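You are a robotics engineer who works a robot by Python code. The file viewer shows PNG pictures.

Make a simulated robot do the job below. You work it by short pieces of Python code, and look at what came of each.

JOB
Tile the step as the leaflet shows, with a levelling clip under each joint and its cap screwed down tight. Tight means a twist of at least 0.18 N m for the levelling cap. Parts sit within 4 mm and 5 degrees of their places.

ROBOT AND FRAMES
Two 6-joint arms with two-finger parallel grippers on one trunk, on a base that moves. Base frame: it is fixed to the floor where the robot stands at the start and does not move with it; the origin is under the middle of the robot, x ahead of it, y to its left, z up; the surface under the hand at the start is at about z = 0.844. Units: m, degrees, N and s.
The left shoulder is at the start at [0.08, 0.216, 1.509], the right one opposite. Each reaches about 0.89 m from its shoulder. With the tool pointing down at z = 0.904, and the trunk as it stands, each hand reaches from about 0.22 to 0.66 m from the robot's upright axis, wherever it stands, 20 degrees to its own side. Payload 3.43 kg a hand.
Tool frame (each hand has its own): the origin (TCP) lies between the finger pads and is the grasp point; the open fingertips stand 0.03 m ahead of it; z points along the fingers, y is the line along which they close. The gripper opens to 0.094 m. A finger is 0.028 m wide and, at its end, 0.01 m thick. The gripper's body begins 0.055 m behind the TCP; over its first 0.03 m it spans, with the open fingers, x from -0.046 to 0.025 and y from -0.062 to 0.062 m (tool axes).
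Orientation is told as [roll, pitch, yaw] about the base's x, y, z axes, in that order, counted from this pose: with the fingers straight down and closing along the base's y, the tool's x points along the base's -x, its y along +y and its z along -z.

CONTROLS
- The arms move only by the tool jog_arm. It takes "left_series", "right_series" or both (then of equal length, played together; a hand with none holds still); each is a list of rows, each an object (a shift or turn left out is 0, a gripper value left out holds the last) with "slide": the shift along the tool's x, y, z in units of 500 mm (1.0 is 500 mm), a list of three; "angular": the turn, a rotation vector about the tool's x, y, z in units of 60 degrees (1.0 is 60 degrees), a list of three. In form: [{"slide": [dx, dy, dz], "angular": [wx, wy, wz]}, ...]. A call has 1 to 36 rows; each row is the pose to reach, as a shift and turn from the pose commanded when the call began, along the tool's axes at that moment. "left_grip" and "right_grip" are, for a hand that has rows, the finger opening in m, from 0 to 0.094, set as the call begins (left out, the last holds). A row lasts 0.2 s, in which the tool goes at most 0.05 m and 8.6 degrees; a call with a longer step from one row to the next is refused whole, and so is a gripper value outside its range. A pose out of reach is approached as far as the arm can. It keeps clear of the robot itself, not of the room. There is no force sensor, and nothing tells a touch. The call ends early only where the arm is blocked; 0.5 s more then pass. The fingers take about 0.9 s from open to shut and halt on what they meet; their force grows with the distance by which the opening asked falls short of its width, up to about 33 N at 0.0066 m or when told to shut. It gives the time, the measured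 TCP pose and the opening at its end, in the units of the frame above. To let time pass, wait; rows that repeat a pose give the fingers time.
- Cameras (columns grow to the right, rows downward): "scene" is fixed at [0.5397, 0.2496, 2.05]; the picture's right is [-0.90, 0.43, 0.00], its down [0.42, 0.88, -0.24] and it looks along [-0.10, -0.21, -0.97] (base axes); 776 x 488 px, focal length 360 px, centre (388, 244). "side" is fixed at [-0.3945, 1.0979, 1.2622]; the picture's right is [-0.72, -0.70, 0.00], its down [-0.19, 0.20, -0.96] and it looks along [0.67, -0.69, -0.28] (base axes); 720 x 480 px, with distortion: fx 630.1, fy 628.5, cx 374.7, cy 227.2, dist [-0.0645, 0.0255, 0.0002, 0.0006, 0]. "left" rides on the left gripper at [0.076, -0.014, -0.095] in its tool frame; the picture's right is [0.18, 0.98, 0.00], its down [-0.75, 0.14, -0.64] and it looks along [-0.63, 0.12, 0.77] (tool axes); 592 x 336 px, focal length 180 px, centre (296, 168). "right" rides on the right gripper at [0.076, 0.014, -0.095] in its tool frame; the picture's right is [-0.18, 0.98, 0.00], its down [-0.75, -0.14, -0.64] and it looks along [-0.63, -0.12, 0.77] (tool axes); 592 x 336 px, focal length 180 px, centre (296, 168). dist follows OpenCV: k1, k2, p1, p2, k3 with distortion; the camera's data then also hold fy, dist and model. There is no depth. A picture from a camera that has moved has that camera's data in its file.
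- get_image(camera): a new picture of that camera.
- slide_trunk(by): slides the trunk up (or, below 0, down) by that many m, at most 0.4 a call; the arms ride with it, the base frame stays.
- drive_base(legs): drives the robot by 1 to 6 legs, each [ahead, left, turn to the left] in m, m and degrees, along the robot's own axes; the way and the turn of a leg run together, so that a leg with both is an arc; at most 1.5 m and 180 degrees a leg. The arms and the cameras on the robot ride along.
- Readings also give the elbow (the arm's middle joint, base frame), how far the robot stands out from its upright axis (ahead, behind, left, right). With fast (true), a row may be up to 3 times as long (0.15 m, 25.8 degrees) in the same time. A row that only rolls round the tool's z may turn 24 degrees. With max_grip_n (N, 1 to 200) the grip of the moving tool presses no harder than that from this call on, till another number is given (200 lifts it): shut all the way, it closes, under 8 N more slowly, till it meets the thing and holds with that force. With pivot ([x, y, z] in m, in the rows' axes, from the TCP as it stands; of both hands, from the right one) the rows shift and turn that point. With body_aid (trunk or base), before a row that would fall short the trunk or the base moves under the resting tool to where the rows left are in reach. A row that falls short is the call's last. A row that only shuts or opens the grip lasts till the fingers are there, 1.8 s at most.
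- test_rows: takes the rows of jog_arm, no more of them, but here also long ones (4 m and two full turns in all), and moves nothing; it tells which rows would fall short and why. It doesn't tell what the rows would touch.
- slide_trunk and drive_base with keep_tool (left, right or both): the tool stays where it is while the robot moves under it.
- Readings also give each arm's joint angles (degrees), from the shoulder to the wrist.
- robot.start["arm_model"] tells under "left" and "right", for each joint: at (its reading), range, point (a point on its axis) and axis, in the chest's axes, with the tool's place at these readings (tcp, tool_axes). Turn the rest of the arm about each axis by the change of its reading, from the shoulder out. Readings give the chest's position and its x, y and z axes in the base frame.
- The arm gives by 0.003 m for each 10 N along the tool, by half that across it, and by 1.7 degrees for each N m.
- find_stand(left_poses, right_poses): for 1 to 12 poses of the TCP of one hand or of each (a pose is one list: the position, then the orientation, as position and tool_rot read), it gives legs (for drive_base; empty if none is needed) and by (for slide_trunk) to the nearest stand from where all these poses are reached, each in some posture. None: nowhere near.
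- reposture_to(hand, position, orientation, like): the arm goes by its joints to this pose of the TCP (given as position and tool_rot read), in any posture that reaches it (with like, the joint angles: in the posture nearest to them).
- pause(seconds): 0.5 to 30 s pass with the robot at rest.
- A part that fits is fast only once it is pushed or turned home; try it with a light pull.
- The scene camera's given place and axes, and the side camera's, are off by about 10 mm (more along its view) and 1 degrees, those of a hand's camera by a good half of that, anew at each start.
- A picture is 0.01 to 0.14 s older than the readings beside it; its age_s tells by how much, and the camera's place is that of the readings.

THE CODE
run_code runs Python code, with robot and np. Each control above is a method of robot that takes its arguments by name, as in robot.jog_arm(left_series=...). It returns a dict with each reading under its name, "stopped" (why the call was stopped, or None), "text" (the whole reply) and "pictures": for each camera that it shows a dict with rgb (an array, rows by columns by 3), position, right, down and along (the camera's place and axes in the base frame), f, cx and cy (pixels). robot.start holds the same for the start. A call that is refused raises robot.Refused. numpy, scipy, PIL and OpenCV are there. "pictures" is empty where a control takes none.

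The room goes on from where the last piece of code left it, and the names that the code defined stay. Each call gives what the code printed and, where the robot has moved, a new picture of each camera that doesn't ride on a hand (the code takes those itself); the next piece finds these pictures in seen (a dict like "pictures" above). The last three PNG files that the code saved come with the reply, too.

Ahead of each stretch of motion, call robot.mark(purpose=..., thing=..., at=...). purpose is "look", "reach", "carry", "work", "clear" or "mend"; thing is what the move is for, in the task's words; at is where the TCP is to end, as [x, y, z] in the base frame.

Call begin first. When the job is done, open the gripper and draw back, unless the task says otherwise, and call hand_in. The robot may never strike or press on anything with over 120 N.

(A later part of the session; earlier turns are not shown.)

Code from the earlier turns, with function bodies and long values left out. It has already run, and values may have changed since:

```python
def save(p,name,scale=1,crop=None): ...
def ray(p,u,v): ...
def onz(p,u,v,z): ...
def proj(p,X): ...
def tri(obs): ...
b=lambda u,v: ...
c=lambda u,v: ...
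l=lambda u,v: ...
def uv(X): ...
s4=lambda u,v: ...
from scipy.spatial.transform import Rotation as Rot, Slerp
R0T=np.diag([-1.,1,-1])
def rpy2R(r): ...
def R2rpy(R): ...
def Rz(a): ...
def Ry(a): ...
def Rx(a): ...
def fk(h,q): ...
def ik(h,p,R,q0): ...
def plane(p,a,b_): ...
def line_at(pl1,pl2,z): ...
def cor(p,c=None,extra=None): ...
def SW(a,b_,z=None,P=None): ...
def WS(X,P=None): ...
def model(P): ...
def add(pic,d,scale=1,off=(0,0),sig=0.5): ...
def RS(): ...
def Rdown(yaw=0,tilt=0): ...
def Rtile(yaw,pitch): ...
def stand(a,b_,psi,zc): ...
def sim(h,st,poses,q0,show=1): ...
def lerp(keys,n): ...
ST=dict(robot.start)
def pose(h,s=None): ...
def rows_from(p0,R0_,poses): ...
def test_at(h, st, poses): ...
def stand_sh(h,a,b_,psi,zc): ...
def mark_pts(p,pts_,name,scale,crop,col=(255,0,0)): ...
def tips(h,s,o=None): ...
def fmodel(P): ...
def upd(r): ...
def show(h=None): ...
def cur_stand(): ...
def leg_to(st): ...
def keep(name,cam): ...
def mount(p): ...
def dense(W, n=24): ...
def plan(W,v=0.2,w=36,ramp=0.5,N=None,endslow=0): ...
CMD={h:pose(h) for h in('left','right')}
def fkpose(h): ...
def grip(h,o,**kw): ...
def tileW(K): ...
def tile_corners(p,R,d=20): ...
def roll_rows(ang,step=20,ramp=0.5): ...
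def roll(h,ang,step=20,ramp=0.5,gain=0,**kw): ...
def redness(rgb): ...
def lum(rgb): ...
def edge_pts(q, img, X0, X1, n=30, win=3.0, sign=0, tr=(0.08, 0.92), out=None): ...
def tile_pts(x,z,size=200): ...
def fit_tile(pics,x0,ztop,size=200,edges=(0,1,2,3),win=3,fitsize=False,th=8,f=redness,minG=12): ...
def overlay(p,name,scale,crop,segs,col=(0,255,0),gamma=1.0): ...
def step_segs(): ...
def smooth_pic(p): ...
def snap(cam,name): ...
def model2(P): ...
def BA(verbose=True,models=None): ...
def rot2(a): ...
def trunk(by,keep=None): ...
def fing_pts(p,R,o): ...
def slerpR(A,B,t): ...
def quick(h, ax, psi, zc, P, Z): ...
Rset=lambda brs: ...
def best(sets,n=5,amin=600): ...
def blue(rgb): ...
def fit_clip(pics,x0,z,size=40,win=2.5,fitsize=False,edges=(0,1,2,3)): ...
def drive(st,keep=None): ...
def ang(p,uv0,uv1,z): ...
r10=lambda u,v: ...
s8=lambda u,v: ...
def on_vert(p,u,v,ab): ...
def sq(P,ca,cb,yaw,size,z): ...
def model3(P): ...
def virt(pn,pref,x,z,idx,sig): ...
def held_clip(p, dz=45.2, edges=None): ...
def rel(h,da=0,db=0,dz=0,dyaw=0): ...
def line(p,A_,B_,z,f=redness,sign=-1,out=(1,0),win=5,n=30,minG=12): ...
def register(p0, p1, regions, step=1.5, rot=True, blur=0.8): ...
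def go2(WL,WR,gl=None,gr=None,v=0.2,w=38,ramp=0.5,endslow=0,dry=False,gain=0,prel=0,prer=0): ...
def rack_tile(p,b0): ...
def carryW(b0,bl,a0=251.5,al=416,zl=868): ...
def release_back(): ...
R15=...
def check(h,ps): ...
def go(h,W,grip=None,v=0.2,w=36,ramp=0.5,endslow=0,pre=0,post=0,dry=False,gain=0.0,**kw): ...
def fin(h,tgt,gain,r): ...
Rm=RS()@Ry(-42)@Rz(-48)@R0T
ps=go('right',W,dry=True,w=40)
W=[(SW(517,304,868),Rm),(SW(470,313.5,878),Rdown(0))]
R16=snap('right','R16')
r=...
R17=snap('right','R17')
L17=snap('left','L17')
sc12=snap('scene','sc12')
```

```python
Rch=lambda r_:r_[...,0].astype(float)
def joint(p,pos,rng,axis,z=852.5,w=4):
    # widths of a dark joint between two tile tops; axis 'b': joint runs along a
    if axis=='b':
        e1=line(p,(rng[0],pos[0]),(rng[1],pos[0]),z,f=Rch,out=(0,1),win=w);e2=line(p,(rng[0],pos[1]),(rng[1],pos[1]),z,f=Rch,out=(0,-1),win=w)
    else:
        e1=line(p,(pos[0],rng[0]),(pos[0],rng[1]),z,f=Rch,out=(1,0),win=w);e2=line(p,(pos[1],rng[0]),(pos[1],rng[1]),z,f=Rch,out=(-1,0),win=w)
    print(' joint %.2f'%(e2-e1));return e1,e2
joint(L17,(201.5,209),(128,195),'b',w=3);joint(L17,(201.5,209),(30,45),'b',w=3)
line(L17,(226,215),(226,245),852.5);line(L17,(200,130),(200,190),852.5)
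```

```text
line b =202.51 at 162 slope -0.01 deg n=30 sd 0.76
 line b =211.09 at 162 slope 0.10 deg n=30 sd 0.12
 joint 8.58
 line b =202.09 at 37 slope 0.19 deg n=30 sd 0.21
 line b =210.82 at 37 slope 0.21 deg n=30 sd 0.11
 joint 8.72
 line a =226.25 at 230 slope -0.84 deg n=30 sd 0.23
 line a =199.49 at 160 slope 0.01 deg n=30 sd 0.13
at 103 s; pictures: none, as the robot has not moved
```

```python
r=go('right',[rel('right',-24,-5.7),rel('right',-28,-6.1)],v=0.025,ramp=0.4,gain=0)
R18=snap('right','R18');print(WS(R18['est'][0]));save(R18,'a.png',2.5)
L18=snap('left','L18');save(L18,'b.png',7,(130,90,340,200))
joint(L18,(201.5,205.5),(128,195),'b',w=2.5);joint(L18,(201.5,205.5),(12,45),'b',w=2.5)
line(L18,(200,212),(200,240),852.5);line(L18,(200,130),(200,190),852.5)
sc13=snap('scene','sc13');save(sc13,'c.png',8,(250,180,420,330));x=fit_tile([sc13],(100,304.5,0),852.5,edges=(0,1))
```

```text
right at [214.1 301.  878.9] off(a,b,z) [2.1 0.1 0.9] rot off [ 0.2  0.4 -0.2] open 0.0939 q [-28.0, 37.2, 0.0, 45.7, 0.0, -83.3, -4.4] t 104.6
[214.148  301.9878 878.4769]
 line b =202.73 at 162 slope 0.28 deg n=30 sd 0.11
 line b =208.33 at 162 slope 0.14 deg n=30 sd 0.07
 joint 5.60
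 line b =202.19 at 28 slope 0.27 deg n=30 sd 0.11
 line b =208.07 at 28 slope 0.13 deg n=30 sd 0.08
 joint 5.88
 line a =199.89 at 226 slope 0.73 deg n=30 sd 0.14
 line a =199.70 at 160 slope 0.04 deg n=30 sd 0.12
tile a,b,yaw,size [ 99.62 306.36  -0.12 200.  ] edge res [(0, 30, 0.0), (1, 30, 0.03)]
at 105 s; pictures: scene, side, a.png, b.png, c.png
```

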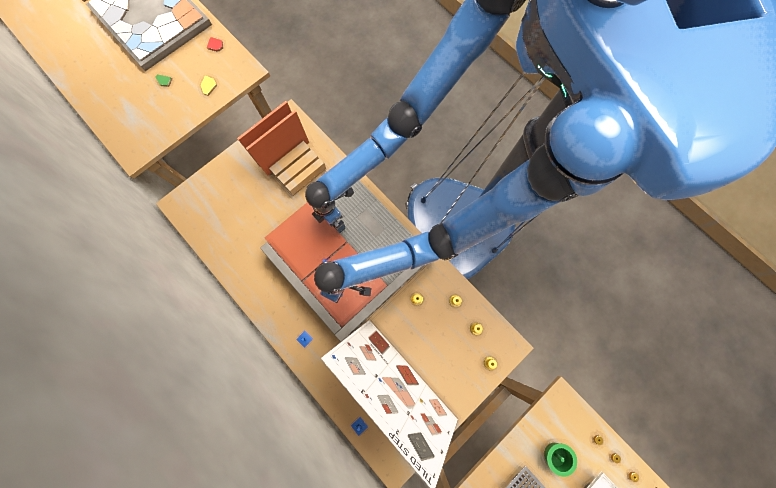

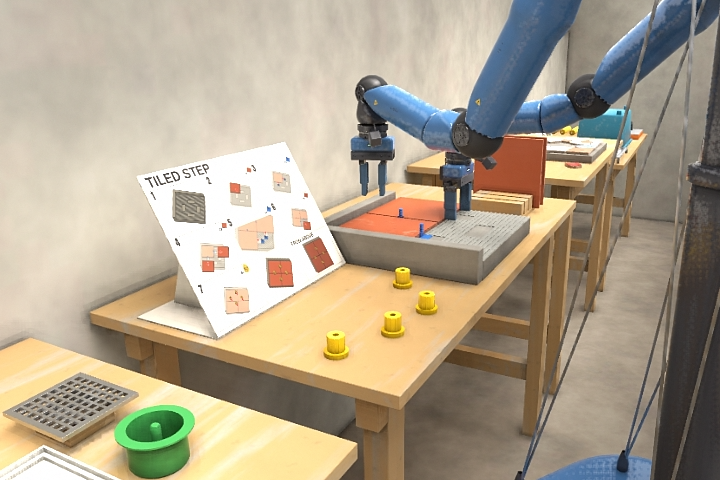

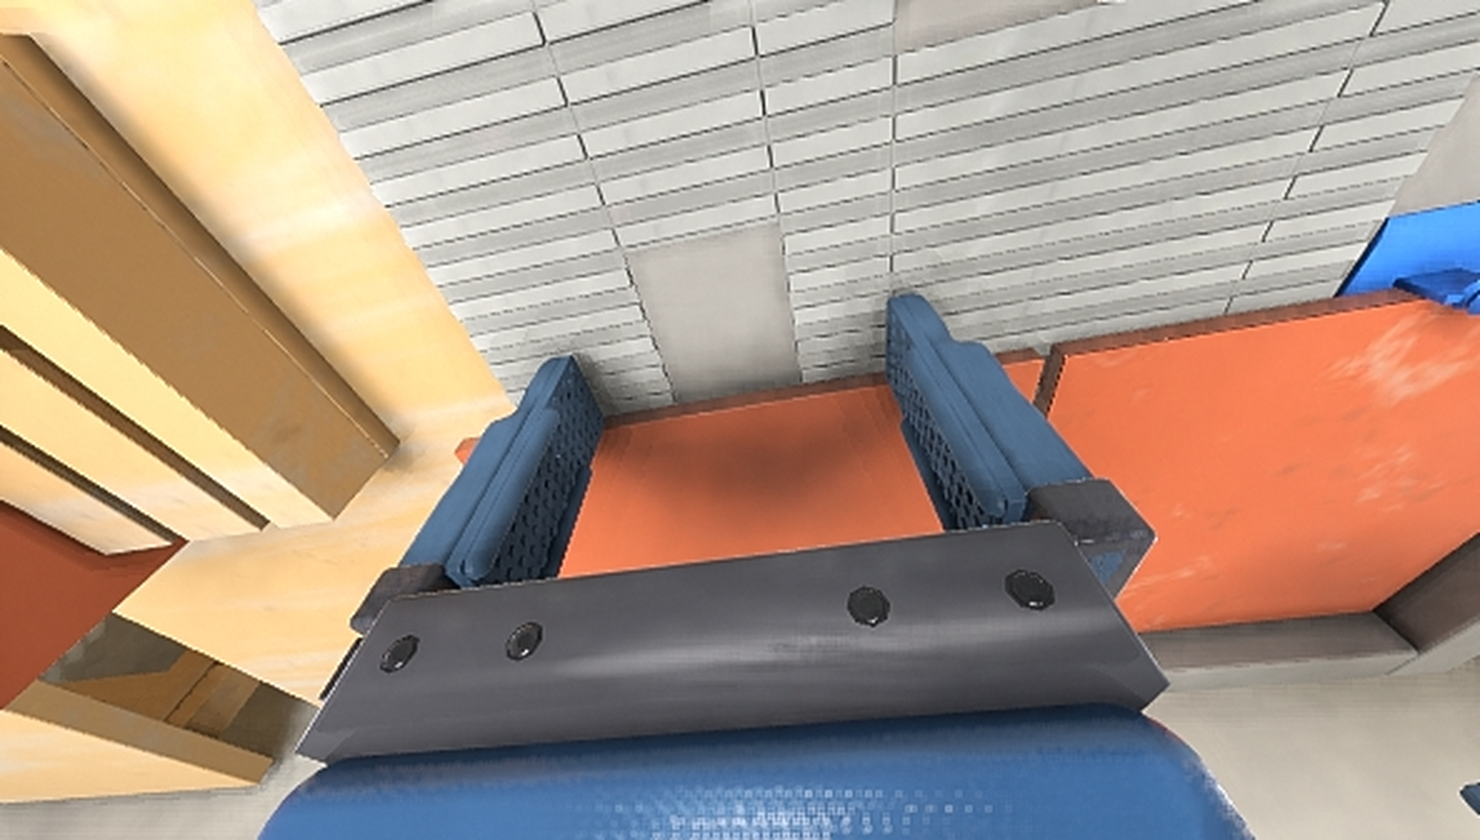

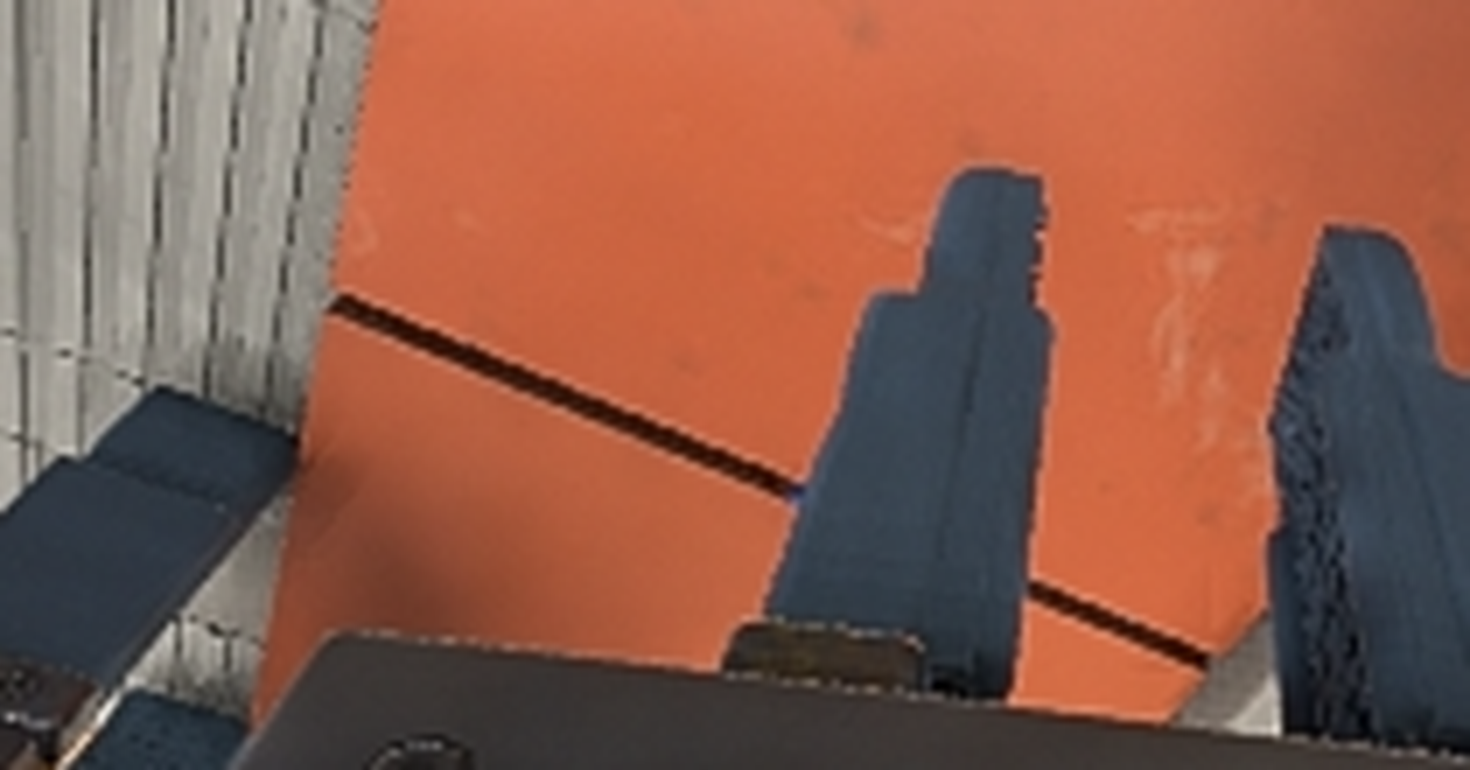

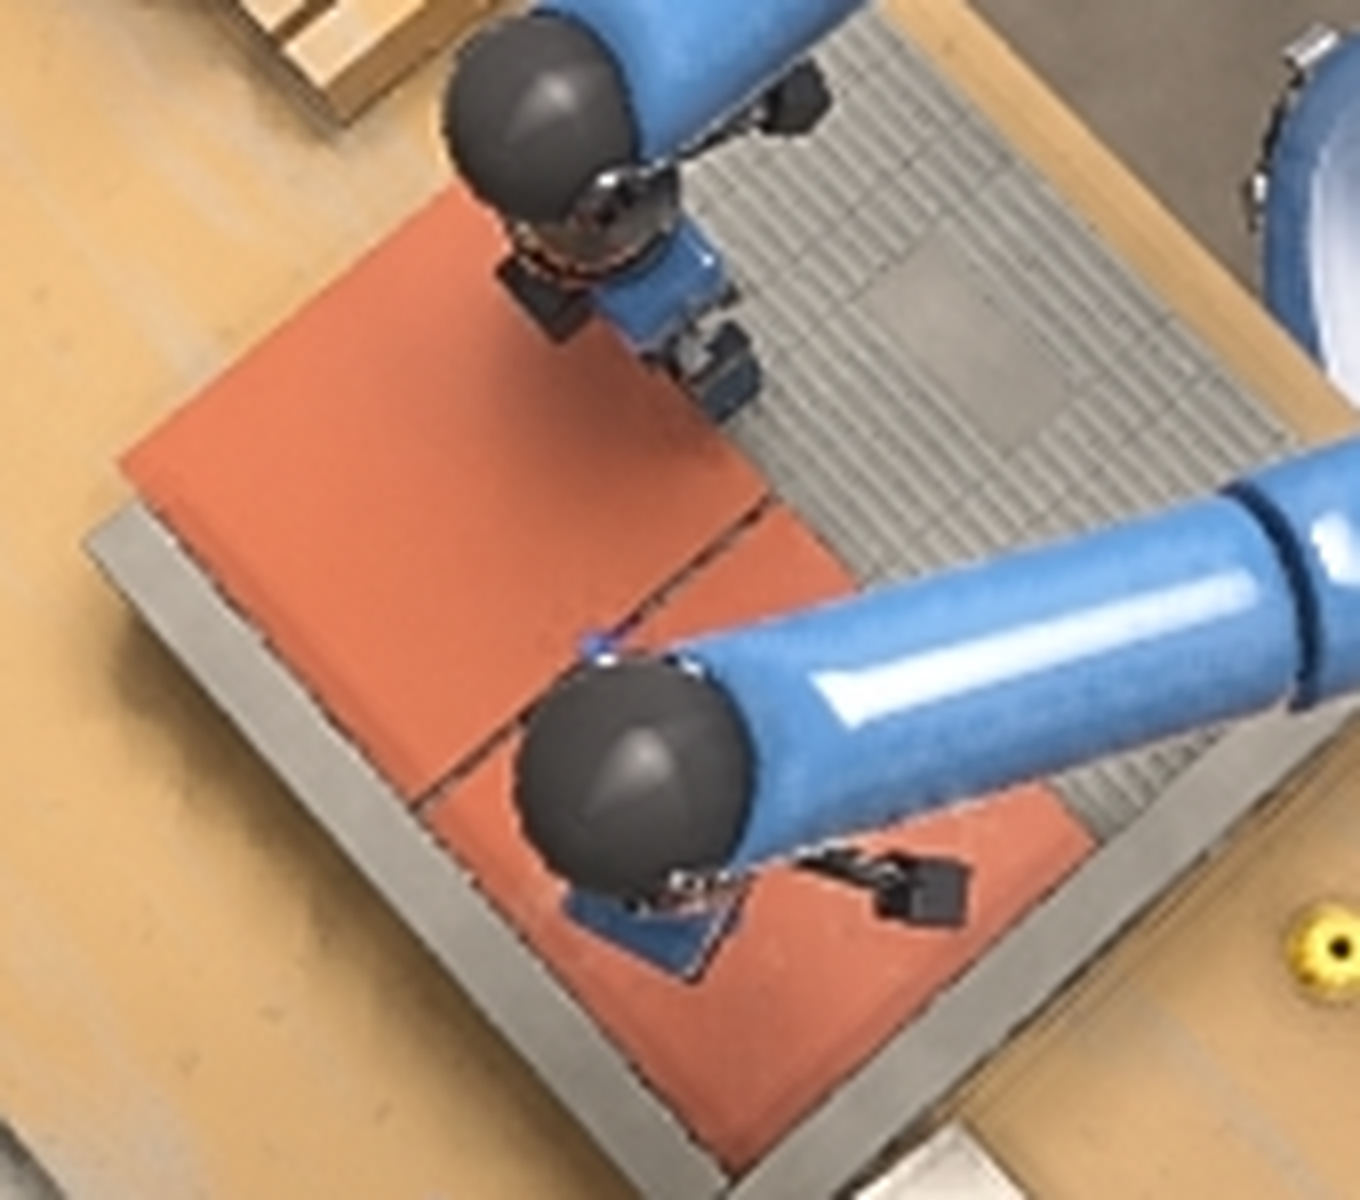

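```python
a0,b0,z0=WS(CMD['right'][0])
W=[(SW(a0+8,b0+6,900),Rdown(0,2),(0.4,0.2)),(SW(135,440,900),Rdown(0,36),(0.3,0.5)),(SW(117,438,869),Rdown(0,40))]
ps=go('right',W,dry=True,v=0.15);Q=sim('right',cur_stand(),ps,ST['right_joint angles'],3)
for p,R in ps: F=fing_pts(p,R,0.05);i=np.argmin(F[:,2]);print(F[i].round(),F[:,1].min().round(),end=' | ')
print(robot.test_rows(right_series=rows_from(*CMD['right'],ps+[(SW(117,421,869),Rdown(0,40))]))['text'])
```

```text
10 rows every row is in reach
0 [213. 302. 881.] [-28.  37.  47.   0. -83.  -5.] err 0.0 elb [ 0.3  -0.1   1.16] wr [0.57 0.05 1.09]
3 [190. 355. 900.] [-22.  32.  58.   3. -76. -11.] err 0.0 elb [ 0.29 -0.13  1.14] wr [ 0.58 -0.01  1.1 ]
6 [145. 423. 898.] [-15.  34.  49.  12. -53. -22.] err 0.0 elb [ 0.3  -0.16  1.15] wr [ 0.61 -0.08  1.07]
9 [117. 438. 869.] [-13.  45.  20.  26. -29. -38.] err 0.0 elb [ 0.35 -0.15  1.2 ] wr [ 0.62 -0.09  1.03]
[227. 327. 851.] 260.0 | [230. 333. 865.] 266.0 | [214. 357. 868.] 290.0 | [196. 380. 867.] 313.0 | [178. 403. 867.] 336.0 | [160. 426. 867.] 359.0 | [141. 448. 865.] 381.0 | [120. 464. 855.] 397.0 | [110. 463. 840.] 396.0 | [108. 463. 837.] 396.0 | every row is in reach
at 105 s; pictures: scene, side
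```

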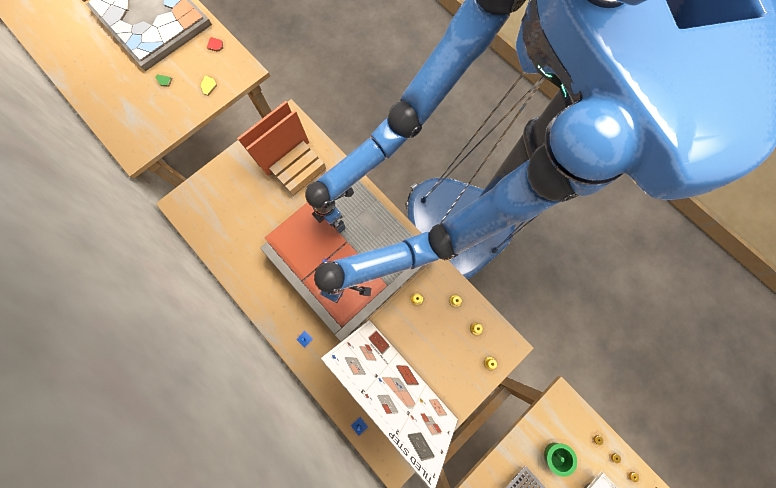

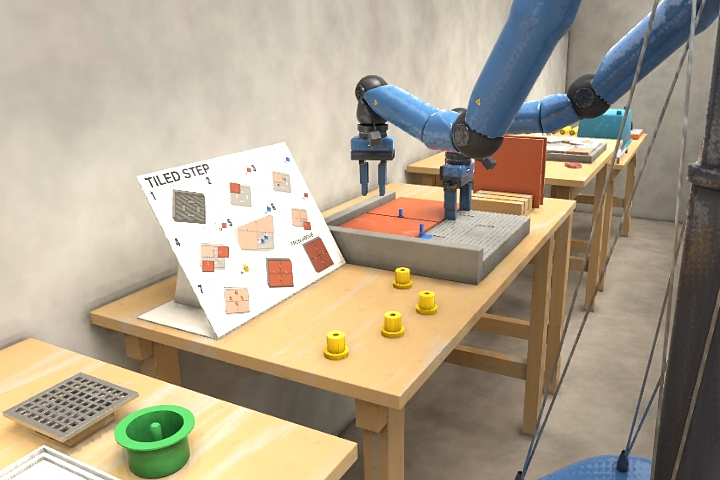

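```python
W=[(SW(a0+8,b0+3,902),Rdown(0,2),(0.4,0.2)),(SW(135,446,902),Rdown(0,36),(0.3,0.5)),(SW(117,438,869),Rdown(0,40))]
robot.mark(purpose='reach',thing='tile',at=SW(117,427,869).tolist())
r=go('right',W,grip=0.02,v=0.15,endslow=0.3)
R19=snap('right','R19');print(WS(R19['est'][0]));save(R19,'a.png',2.5)
line(R19,(120,407),(190,407),852.5,out=(0,1),f=redness)
```

```text
right at [116.  439.1 868.1] off(a,b,z) [-1.   1.1 -0.9] rot off [ 0.23  0.2  -0.31] open 0.0202 q [-13.2, 43.5, 0.0, 22.4, 25.1, -30.0, -36.9] t 107.1
[115.7929 439.234  869.4139]
 line b =406.53 at 140 slope 0.17 deg n=8 sd 0.07
at 107 s; pictures: scene, side, a.png
```

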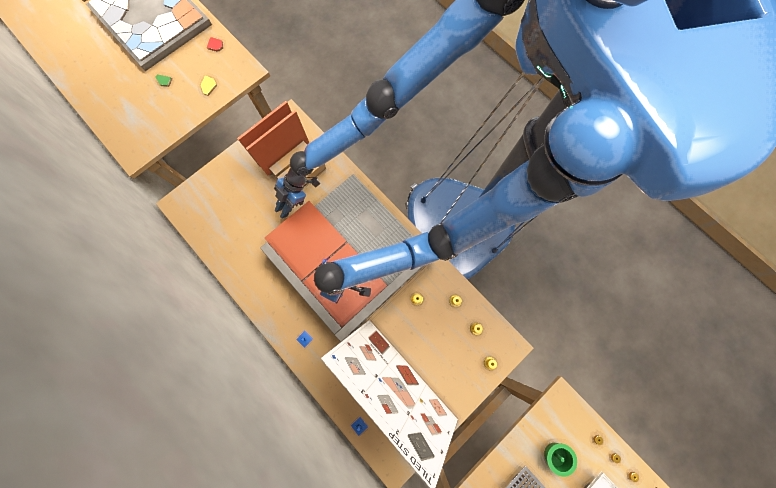

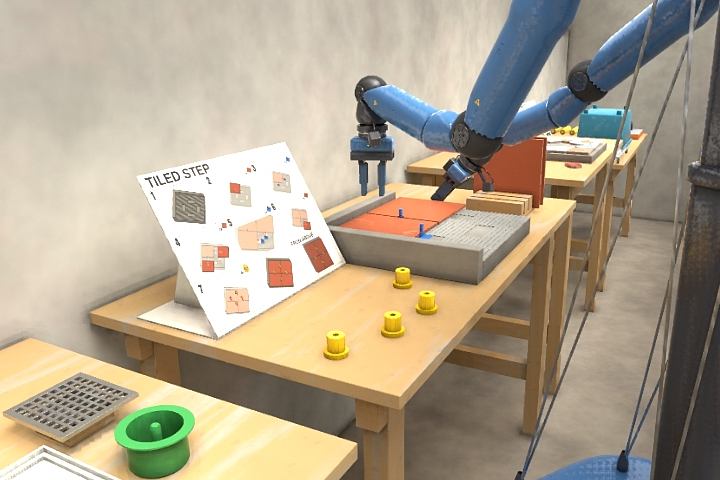

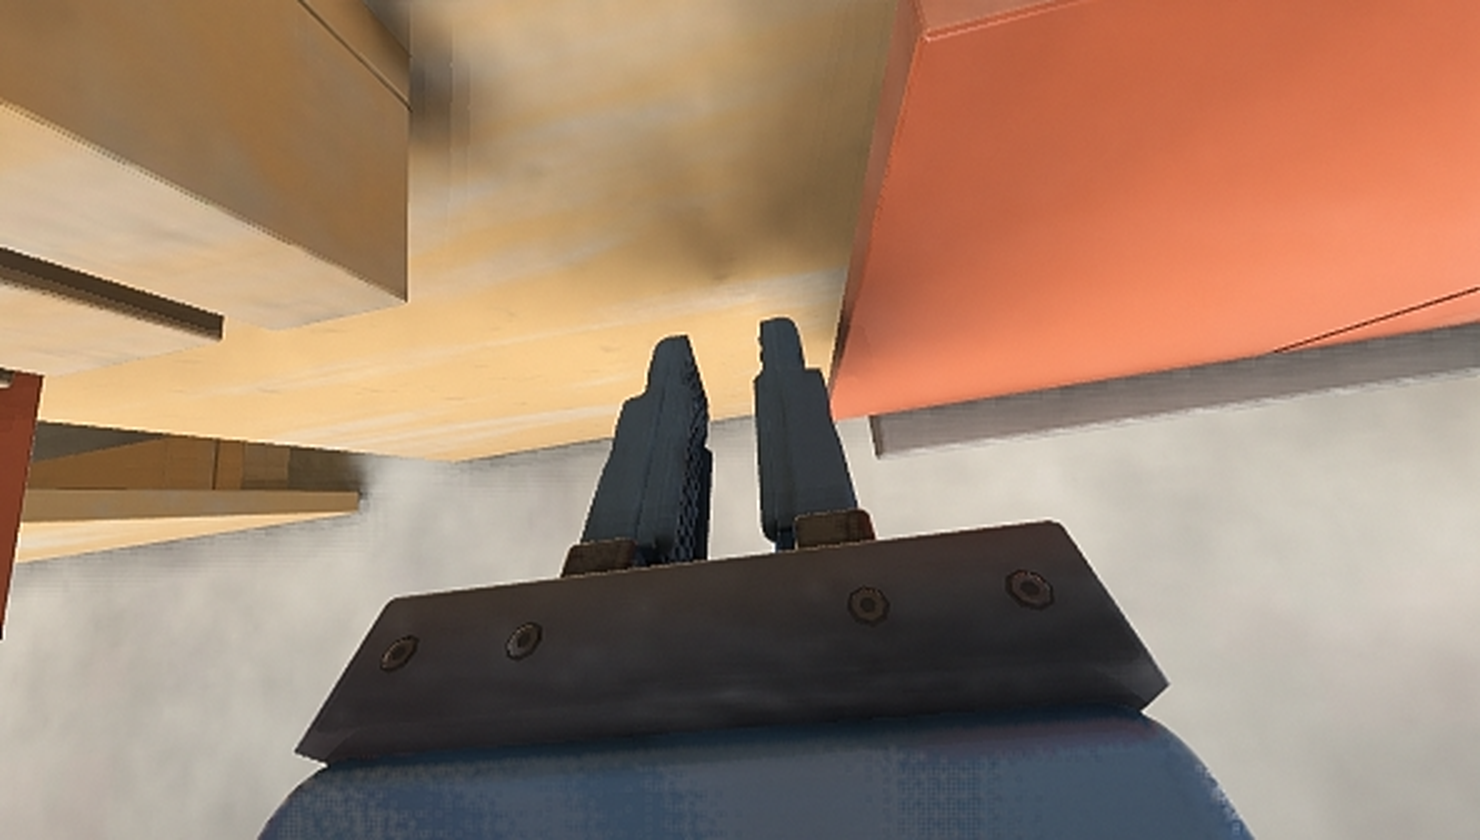

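```python
robot.mark(purpose='work',thing='tile',at=rel('right',0,-18)[0].tolist())
r=go('right',[rel('right',1,-18.2,0)],v=0.025,ramp=0.4,endslow=0.4)
R20=snap('right','R20');print(WS(R20['est'][0]));save(R20,'a.png',2.5);line(R20,(120,403),(190,403),852.5,out=(0,1),f=redness)
L19=snap('left','L19');save(L19,'b.png',3.2,(100,0,500,200))
joint(L19,(201,204.5),(128,195),'b',w=2.5);joint(L19,(201,204.5),(12,45),'b',w=2.5)
line(L19,(200,212),(200,300),852.5);line(L19,(200,130),(200,190),852.5);line(L19,(10,0),(90,0),852.5,out=(0,-1));line(L19,(10,0),(90,0),874,out=(0,-1),f=lum,sign=1)
sc14=snap('scene','sc14');x=fit_tile([sc14],(100,304.5,0),852.5,edges=(1,2))
```

```text
right at [118.7 424.1 868.1] off(a,b,z) [ 0.7  4.3 -0.9] rot off [ 0.   0.1 -0.4] open 0.0193 q [-14.9, 39.1, 0.0, 31.2, 20.3, -33.4, -30.7] t 108.6
[118.5788 424.0564 868.6698]
 line b =404.22 at 161 slope -0.38 deg n=22 sd 0.10
 line b =201.78 at 162 slope 0.35 deg n=30 sd 0.09
 line b =204.76 at 162 slope 0.16 deg n=30 sd 0.06
 joint 2.99
 line b =201.01 at 29 slope 0.36 deg n=30 sd 0.10
 line b =204.41 at 29 slope 0.04 deg n=30 sd 0.09
 joint 3.40
 line a =199.91 at 256 slope -0.01 deg n=30 sd 0.15
 line a =199.90 at 160 slope 0.02 deg n=30 sd 0.12
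 line b =1.72 at 50 slope 0.10 deg n=30 sd 0.06
 line b =-1.23 at 50 slope 0.34 deg n=30 sd 1.01
tile a,b,yaw,size [ 99.25 303.01  -0.02 200.  ] edge res [(1, 28, 0.02), (2, 30, -0.03)]
at 109 s; pictures: scene, side, a.png, b.png
```

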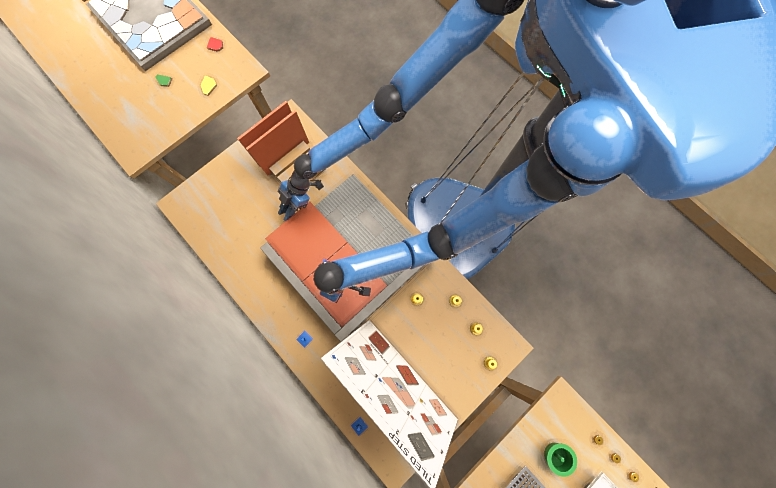

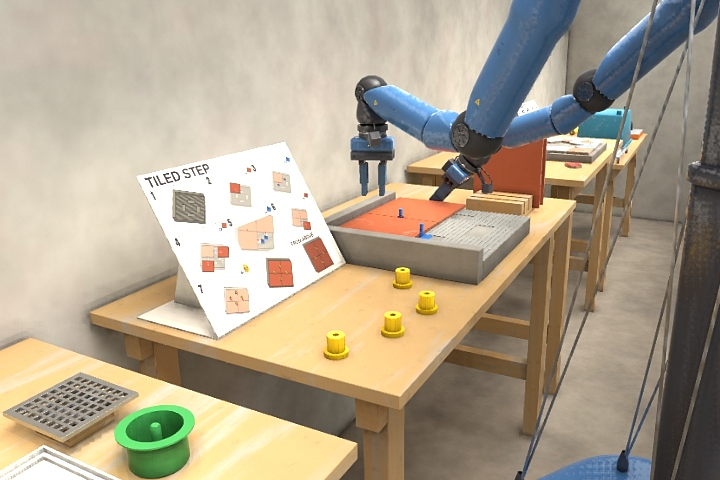

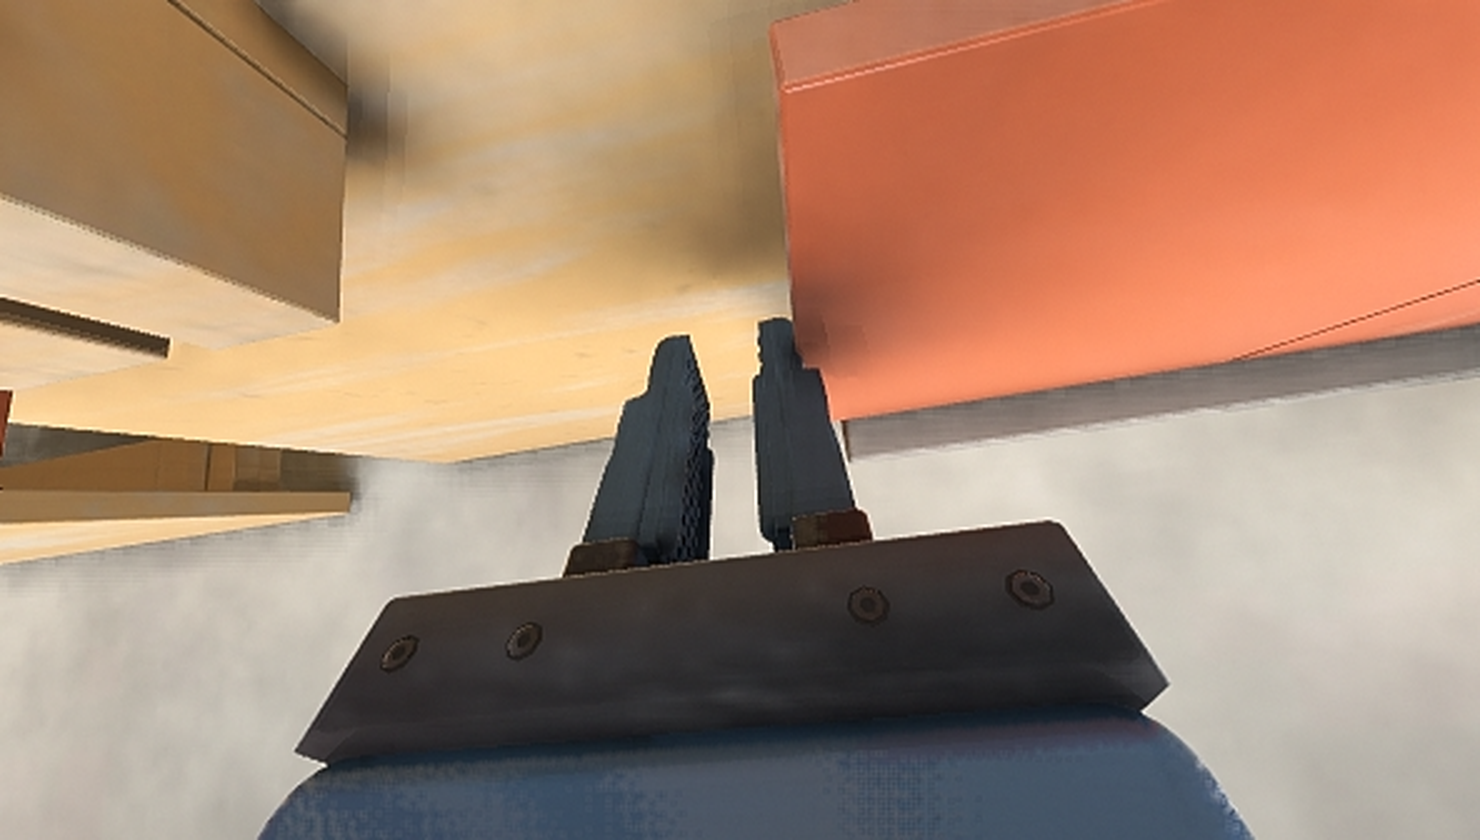

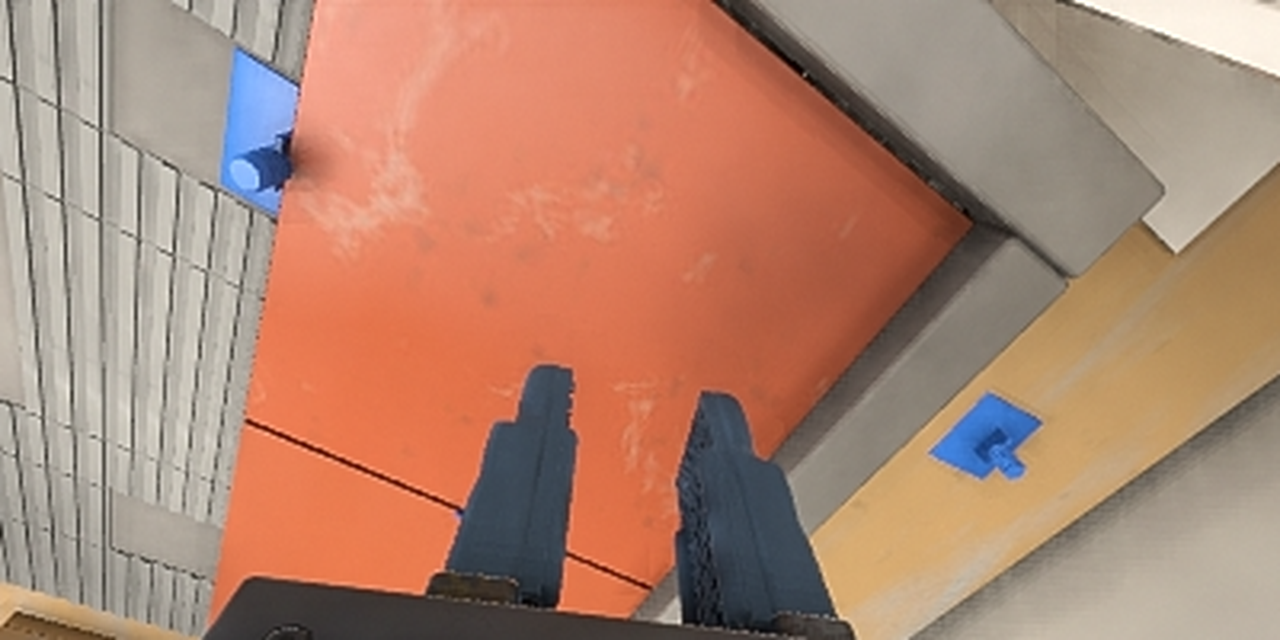

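```python
robot.mark(purpose='reach',thing='tile',at=SW(251.5,601,990).tolist())
W=[(SW(122,442,885),Rdown(0,39),(0.5,0.15)),(SW(215,515,1062),Rdown(0,8),(0.3,0.4)),(SW(251.5,602,1058),Rdown(0))]
ps=go('right',W,dry=True,v=0.2)
print([(int(fing_pts(p,R,0.034)[:,1].max()),int(fing_pts(p,R,0.034)[:,2].min())) for p,R in ps])
r=go('right',W,grip=0.034,pre=0,v=0.2,endslow=0.3)
R21=snap('right','R21');print(WS(R21['est'][0]));save(R21,'a.png',2)
bt=rack_tile(R21,602);print(bt)
```

```text
11 rows every row is in reach
[(457, 839), (474, 855), (489, 885), (502, 917), (516, 948), (529, 980), (546, 1010), (574, 1028), (609, 1028), (631, 1028), (636, 1028)]
right at [ 252.7  604.  1057. ] off(a,b,z) [ 1.2  2.  -1. ] rot off [ 0.3  0.3 -0.2] open 0.0344 q [1.4, 51.3, 0.0, 51.5, 0.1, -103.2, -33.7] t 111.3
[ 252.1254  604.7271 1057.8915]
 line b =608.59 at 305 slope -0.04 deg n=30 sd 0.07
 line b =601.03 at 305 slope 0.06 deg n=30 sd 0.05
604.8129980240269
at 111 s; pictures: scene, side, a.png
```

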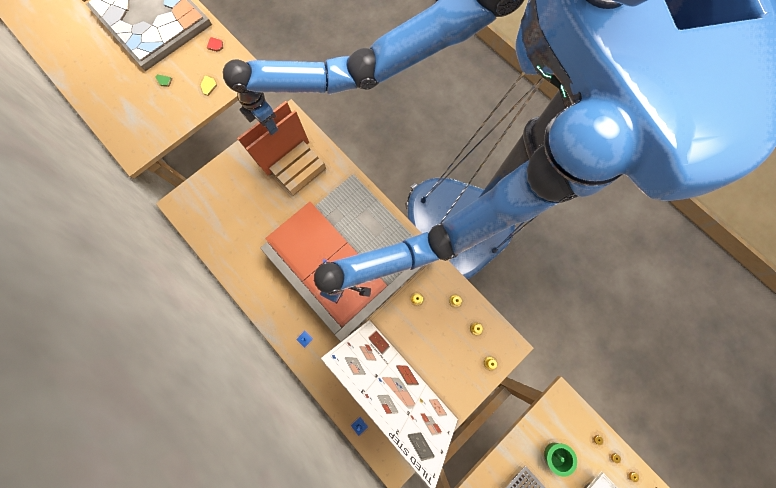

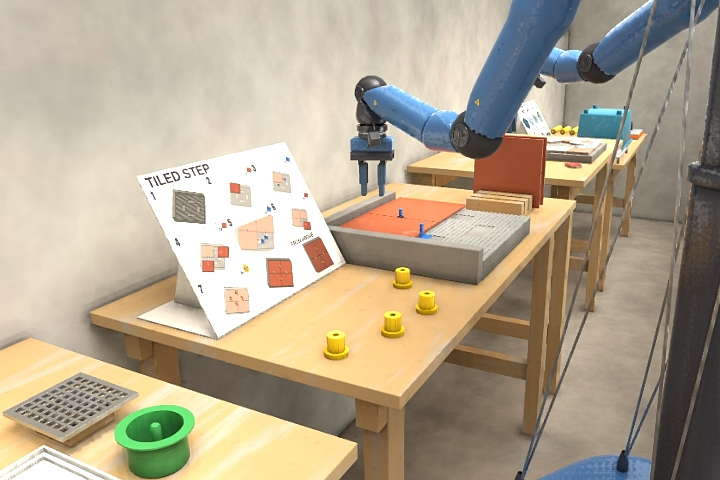

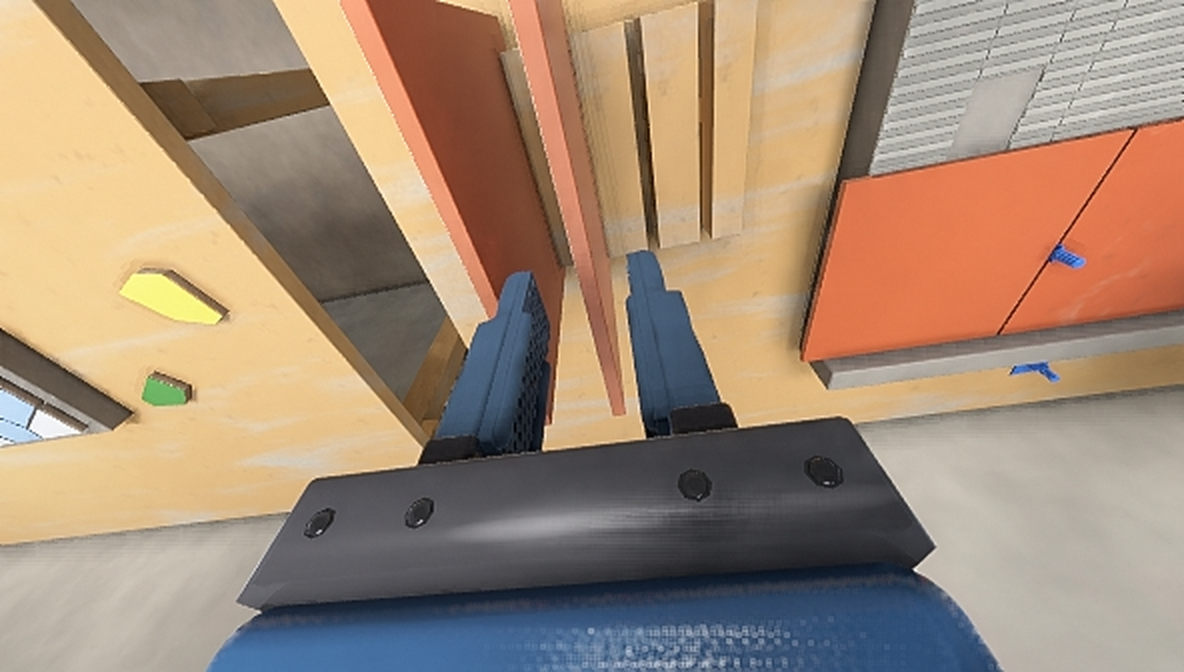

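```python
CMD['right']=(SW(252,603.8,1057.8),Rot.from_matrix([Rdown(0),R21['est'][1]]).mean().as_matrix())
r=go('right',[(SW(251.5,604.3,990),Rdown(0))],v=0.12)
r=grip('right',0.0)
assert 0.011<ST['right_opening']<0.014
W=carryW(604.3,312,zl=866);W[0]=(SW(251.5,604.3,1055),Rtile(0,0),(0.2,0.5))
ps=go('right',W,dry=True,v=0.18,w=34,ramp=0.8,endslow=0.6)
print([(int(min(WS(c_)[2] for c_ in tile_corners(p,R))),int(max(WS(c_)[1] for c_ in tile_corners(p,R)))) for p,R in ps])
robot.mark(purpose='carry',thing='tile',at=SW(416,312,850).tolist())
r=go('right',W,v=0.18,w=34,ramp=0.8,endslow=0.6)
R22=snap('right','R22');print(WS(R22['est'][0]))
sc15=snap('scene','sc15');x=fit_tile([sc15],(338,312,0),867)
```

```text
right at [251.8 601.6 989.8] off(a,b,z) [ 0.3 -2.7 -0.2] rot off [ 0.  -0.  -0.1] open 0.0344 q [1.2, 50.5, 0.0, 40.8, 0.0, -91.4, -33.6] t 113.0
right at [250.5 603.7 989.3] off(a,b,z) [-1.  -0.6 -0.7] rot off [-0.1  0.1 -0.1] open 0.0124 q [1.2, 50.7, 0.0, 40.5, -0.1, -91.1, -33.7] t 113.9
27 rows every row is in reach
[(811, 604), (822, 604), (846, 604), (874, 597), (874, 584), (873, 579), (873, 574), (872, 568), (871, 563), (870, 556), (868, 549), (867, 541), (866, 532), (865, 522), (864, 510), (863, 497), (863, 484), (864, 470), (865, 457), (868, 445), (872, 434), (874, 424), (874, 418), (872, 414), (868, 412), (866, 412), (866, 412)]
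right at [415.1 311.6 864.5] off(a,b,z) [-0.9 -0.4 -1.5] rot off [-0.2  0.8 -0.1] open 0.0124 q [-12.5, -19.9, 0.0, 76.6, 146.0, -37.6, -62.3] t 119.7
[414.6776 312.2721 865.3377]
tile a,b,yaw,size [337.15 310.55   0.1  200.  ] edge res [(0, 30, -0.77), (1, 30, 0.91), (2, 24, -0.75), (3, 30, 0.44)]
at 120 s; pictures: scene, side
```

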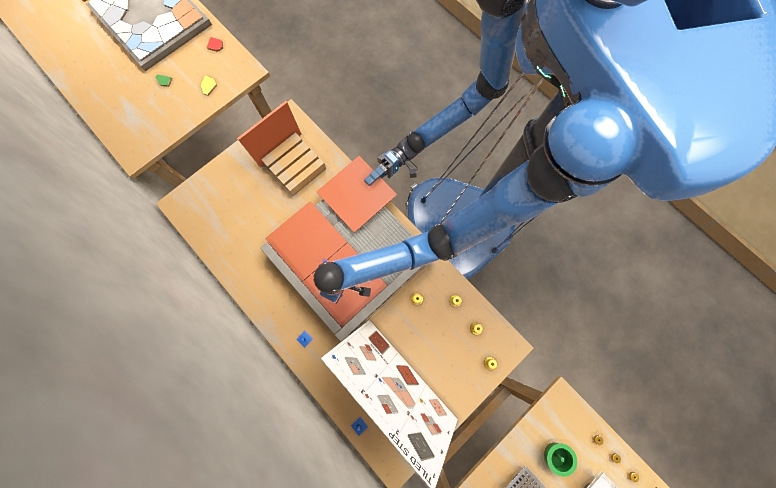

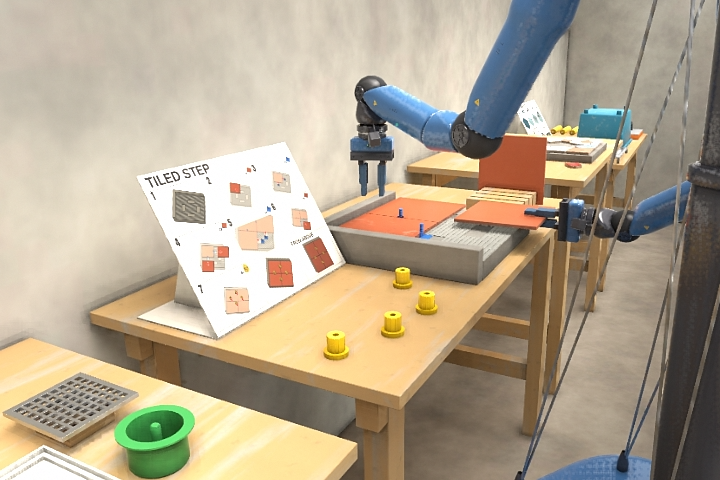

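```python
r=go('right',[rel('right',0.3,0,-16.2)],v=0.045,ramp=0.4,endslow=0.2)
p,R=pose('right');assert abs(WS(p)[2]-850.3)<2.5
r=release_back()
sc16=snap('scene','sc16');x3=fit_tile([sc16],(338,311,0),852.5)
W=[(SW(505,340,882),Rtile(-90,55)),(SW(480,445,905),Rtile(-90,22)),(SW(365,450,900),Rtile(-90,3),(0.5,0.5)),(SW(x3[0],x3[1]+126,878),Rdown(-90))]
ps=go('right',W,dry=True,w=40,v=0.2);sim('right',cur_stand(),ps,ST['right_joint angles'],2)
def clearance(ps,o,box):
    out=[]
    for p,R in ps:
        F=np.array([WS(p+R@np.array([x_,sy*(o/2+t),z_])) for x_ in(-.014,0,.014) for sy in(-1,1) for t in(0,.01,.017) for z_ in np.arange(-.05,.031,.005) if t<.015 or z_<.006])
        d=np.maximum(np.maximum(np.array(box[0])-F,F-np.array(box[1])),0);out.append(int(np.linalg.norm(d,axis=1).min()))
    return out
print(clearance(ps,0.094,((x3[0]-100,x3[1]-100,844),(x3[0]+100,x3[1]+100,853))),clearance(ps,0.094,((-200,-400,700),(420,800,802))),clearance(ps,0.094,((174,476,800),(330,690,852))))
```

```text
right at [415.5 310.7 849.4] off(a,b,z) [-0.8 -1.3 -0.4] rot off [-0.  -0.  -0.1] open 0.0124 q [-12.8, -17.6, 0.0, 70.6, 149.5, -41.3, -66.2] t 120.9
right at [480.9 310.4 848.9] off(a,b,z) [ 0.6 -1.6 -0.9] rot off [ 0.   0.1 -0.1] open 0.0344 q [-0.1, -25.2, 0.0, 75.0, 135.6, -49.8, -57.8] t 123.4
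tile a,b,yaw,size [337.12 309.74  -0.19 200.  ] edge res [(0, 30, -0.04), (1, 30, 0.59), (2, 30, -0.04), (3, 30, 1.18)]
15 rows every row is in reach
0 [481. 312. 850.] [  1. -26.  76. 132. -49. -55.] err 0.0 elb [-0.04 -0.21  1.08] wr [ 0.18 -0.22  0.85]
2 [490. 323. 862.] [  7. -31.  92. 105. -40. -30.] err 0.0 elb [-0.08 -0.2   1.1 ] wr [ 0.18 -0.23  0.91]
4 [498. 339. 876.] [ 10. -34. 107.  65. -40.   8.] err 0.0 elb [-0.09 -0.19  1.1 ] wr [ 0.2  -0.24  0.98]
6 [497. 372. 888.] [ 10. -29. 115.  36. -55.  34.] err 0.0 elb [-0.06 -0.19  1.09] wr [ 0.25 -0.25  1.03]
8 [483. 417. 899.] [  9. -18. 116.  20. -75.  47.] err 0.0 elb [ 0.   -0.2   1.07] wr [ 0.32 -0.25  1.08]
10 [435. 446. 903.] [  1.  -2. 106.   8. -91.  57.] err 0.0 elb [ 0.1  -0.22  1.06] wr [ 0.42 -0.22  1.1 ]
12 [360. 446. 894.] [ -7.  14.  86.   1. -97.  65.] err 0.0 elb [ 0.2  -0.2   1.08] wr [ 0.52 -0.16  1.1 ]
14 [337. 436. 878.] [-10.  18.  77.   0. -95.  67.] err 0.0 elb [ 0.22 -0.19  1.09] wr [ 0.54 -0.13  1.08]
[43, 44, 48, 50, 51, 50, 48, 46, 43, 40, 39, 26, 23, 13, 12] [31, 39, 52, 65, 76, 86, 93, 98, 94, 90, 79, 65, 59, 48, 46] [192, 194, 190, 185, 177, 165, 149, 130, 110, 87, 58, 31, 21, 24, 26]
at 123 s; pictures: scene, side
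```

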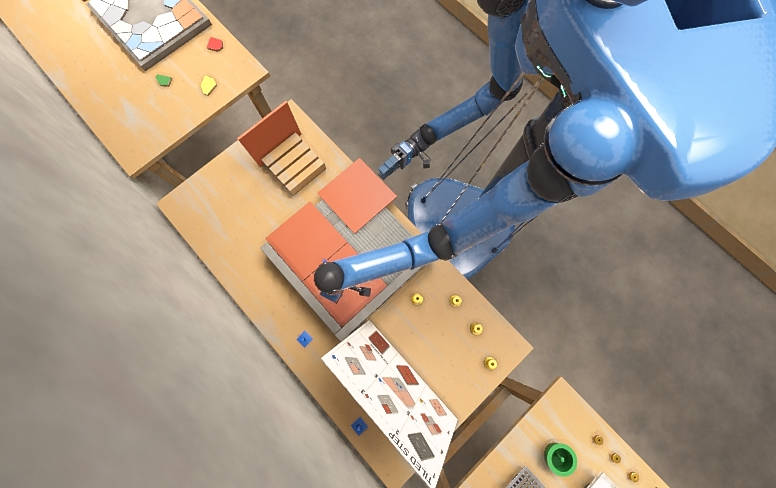

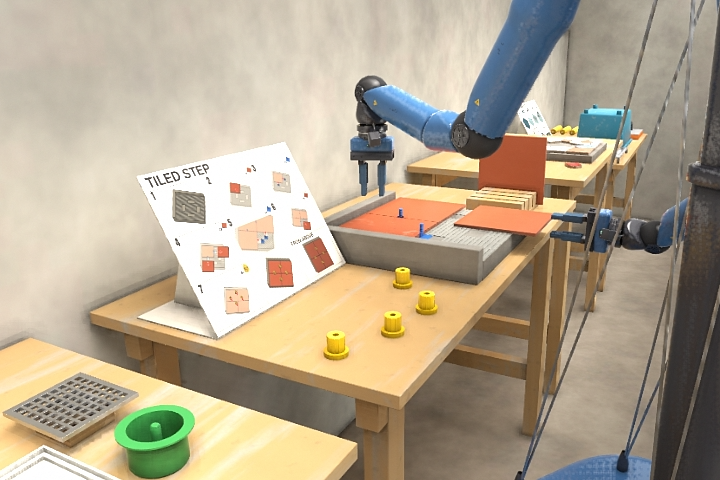

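```python
robot.mark(purpose='reach',thing='tile',at=SW(x3[0],x3[1]+114,878).tolist())
r=go('right',W,grip=0.094,w=40,v=0.2,endslow=0.3)
R23=snap('right','R23');t=WS(R23['est'][0]);print(t)
x=fit_tile([R23],x3[:3],852.5,edges=(0,1,2),fitsize=True,win=5)
assert abs(t[2]-878)<2.2
c=WS(CMD['right'][0]);CMD['right']=(SW(*(c+(t-c)*np.array([.5,.3,.6]))),CMD['right'][1])
robot.mark(purpose='work',thing='tile',at=SW(315,212,878).tolist())
r=go('right',[(SW(x3[0],x3[1]+114,878),Rdown(-90)),(SW(315,218,878),Rdown(-90),(0.1,0.5)),(SW(315,211.5,878),Rdown(-90))],v=0.075,ramp=0.6,endslow=0.8)
R24=snap('right','R24');print(WS(R24['est'][0]));save(R24,'a.png',2.5)
x=fit_tile([R24],(320,100,0),852.5,edges=(0,1,2),fitsize=True,win=9)
L20=snap('left','L20');save(L20,'b.png',2.5)
```

```text
right at [336.3 434.9 876.2] off(a,b,z) [-0.8 -0.9 -1.8] rot off [-0.3  0.  -0.2] open 0.0941 q [-10.2, 18.2, 0.0, 76.3, -0.2, -94.3, 67.9] t 126.9
[334.1851 435.8561 876.2734]
tile a,b,yaw,size [336.74 309.58  -0.19 199.09] edge res [(0, 5, 0.0), (1, 30, 0.01), (2, 11, 0.01)]
right at [314.3 212.4 879. ] off(a,b,z) [-0.7  0.9  1. ] rot off [-0.4  0.  -0.1] open 0.094 q [-38.4, 16.1, 0.0, 79.7, -0.4, -95.8, 95.9] t 131.5
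[313.7421 212.7404 879.0397]
tile a,b,yaw,size [318.12  98.98  -0.05 200.51] edge res [(0, 7, -0.01), (1, 30, -0.02), (2, 14, 0.02)]
at 132 s; pictures: scene, side, a.png, b.png
```

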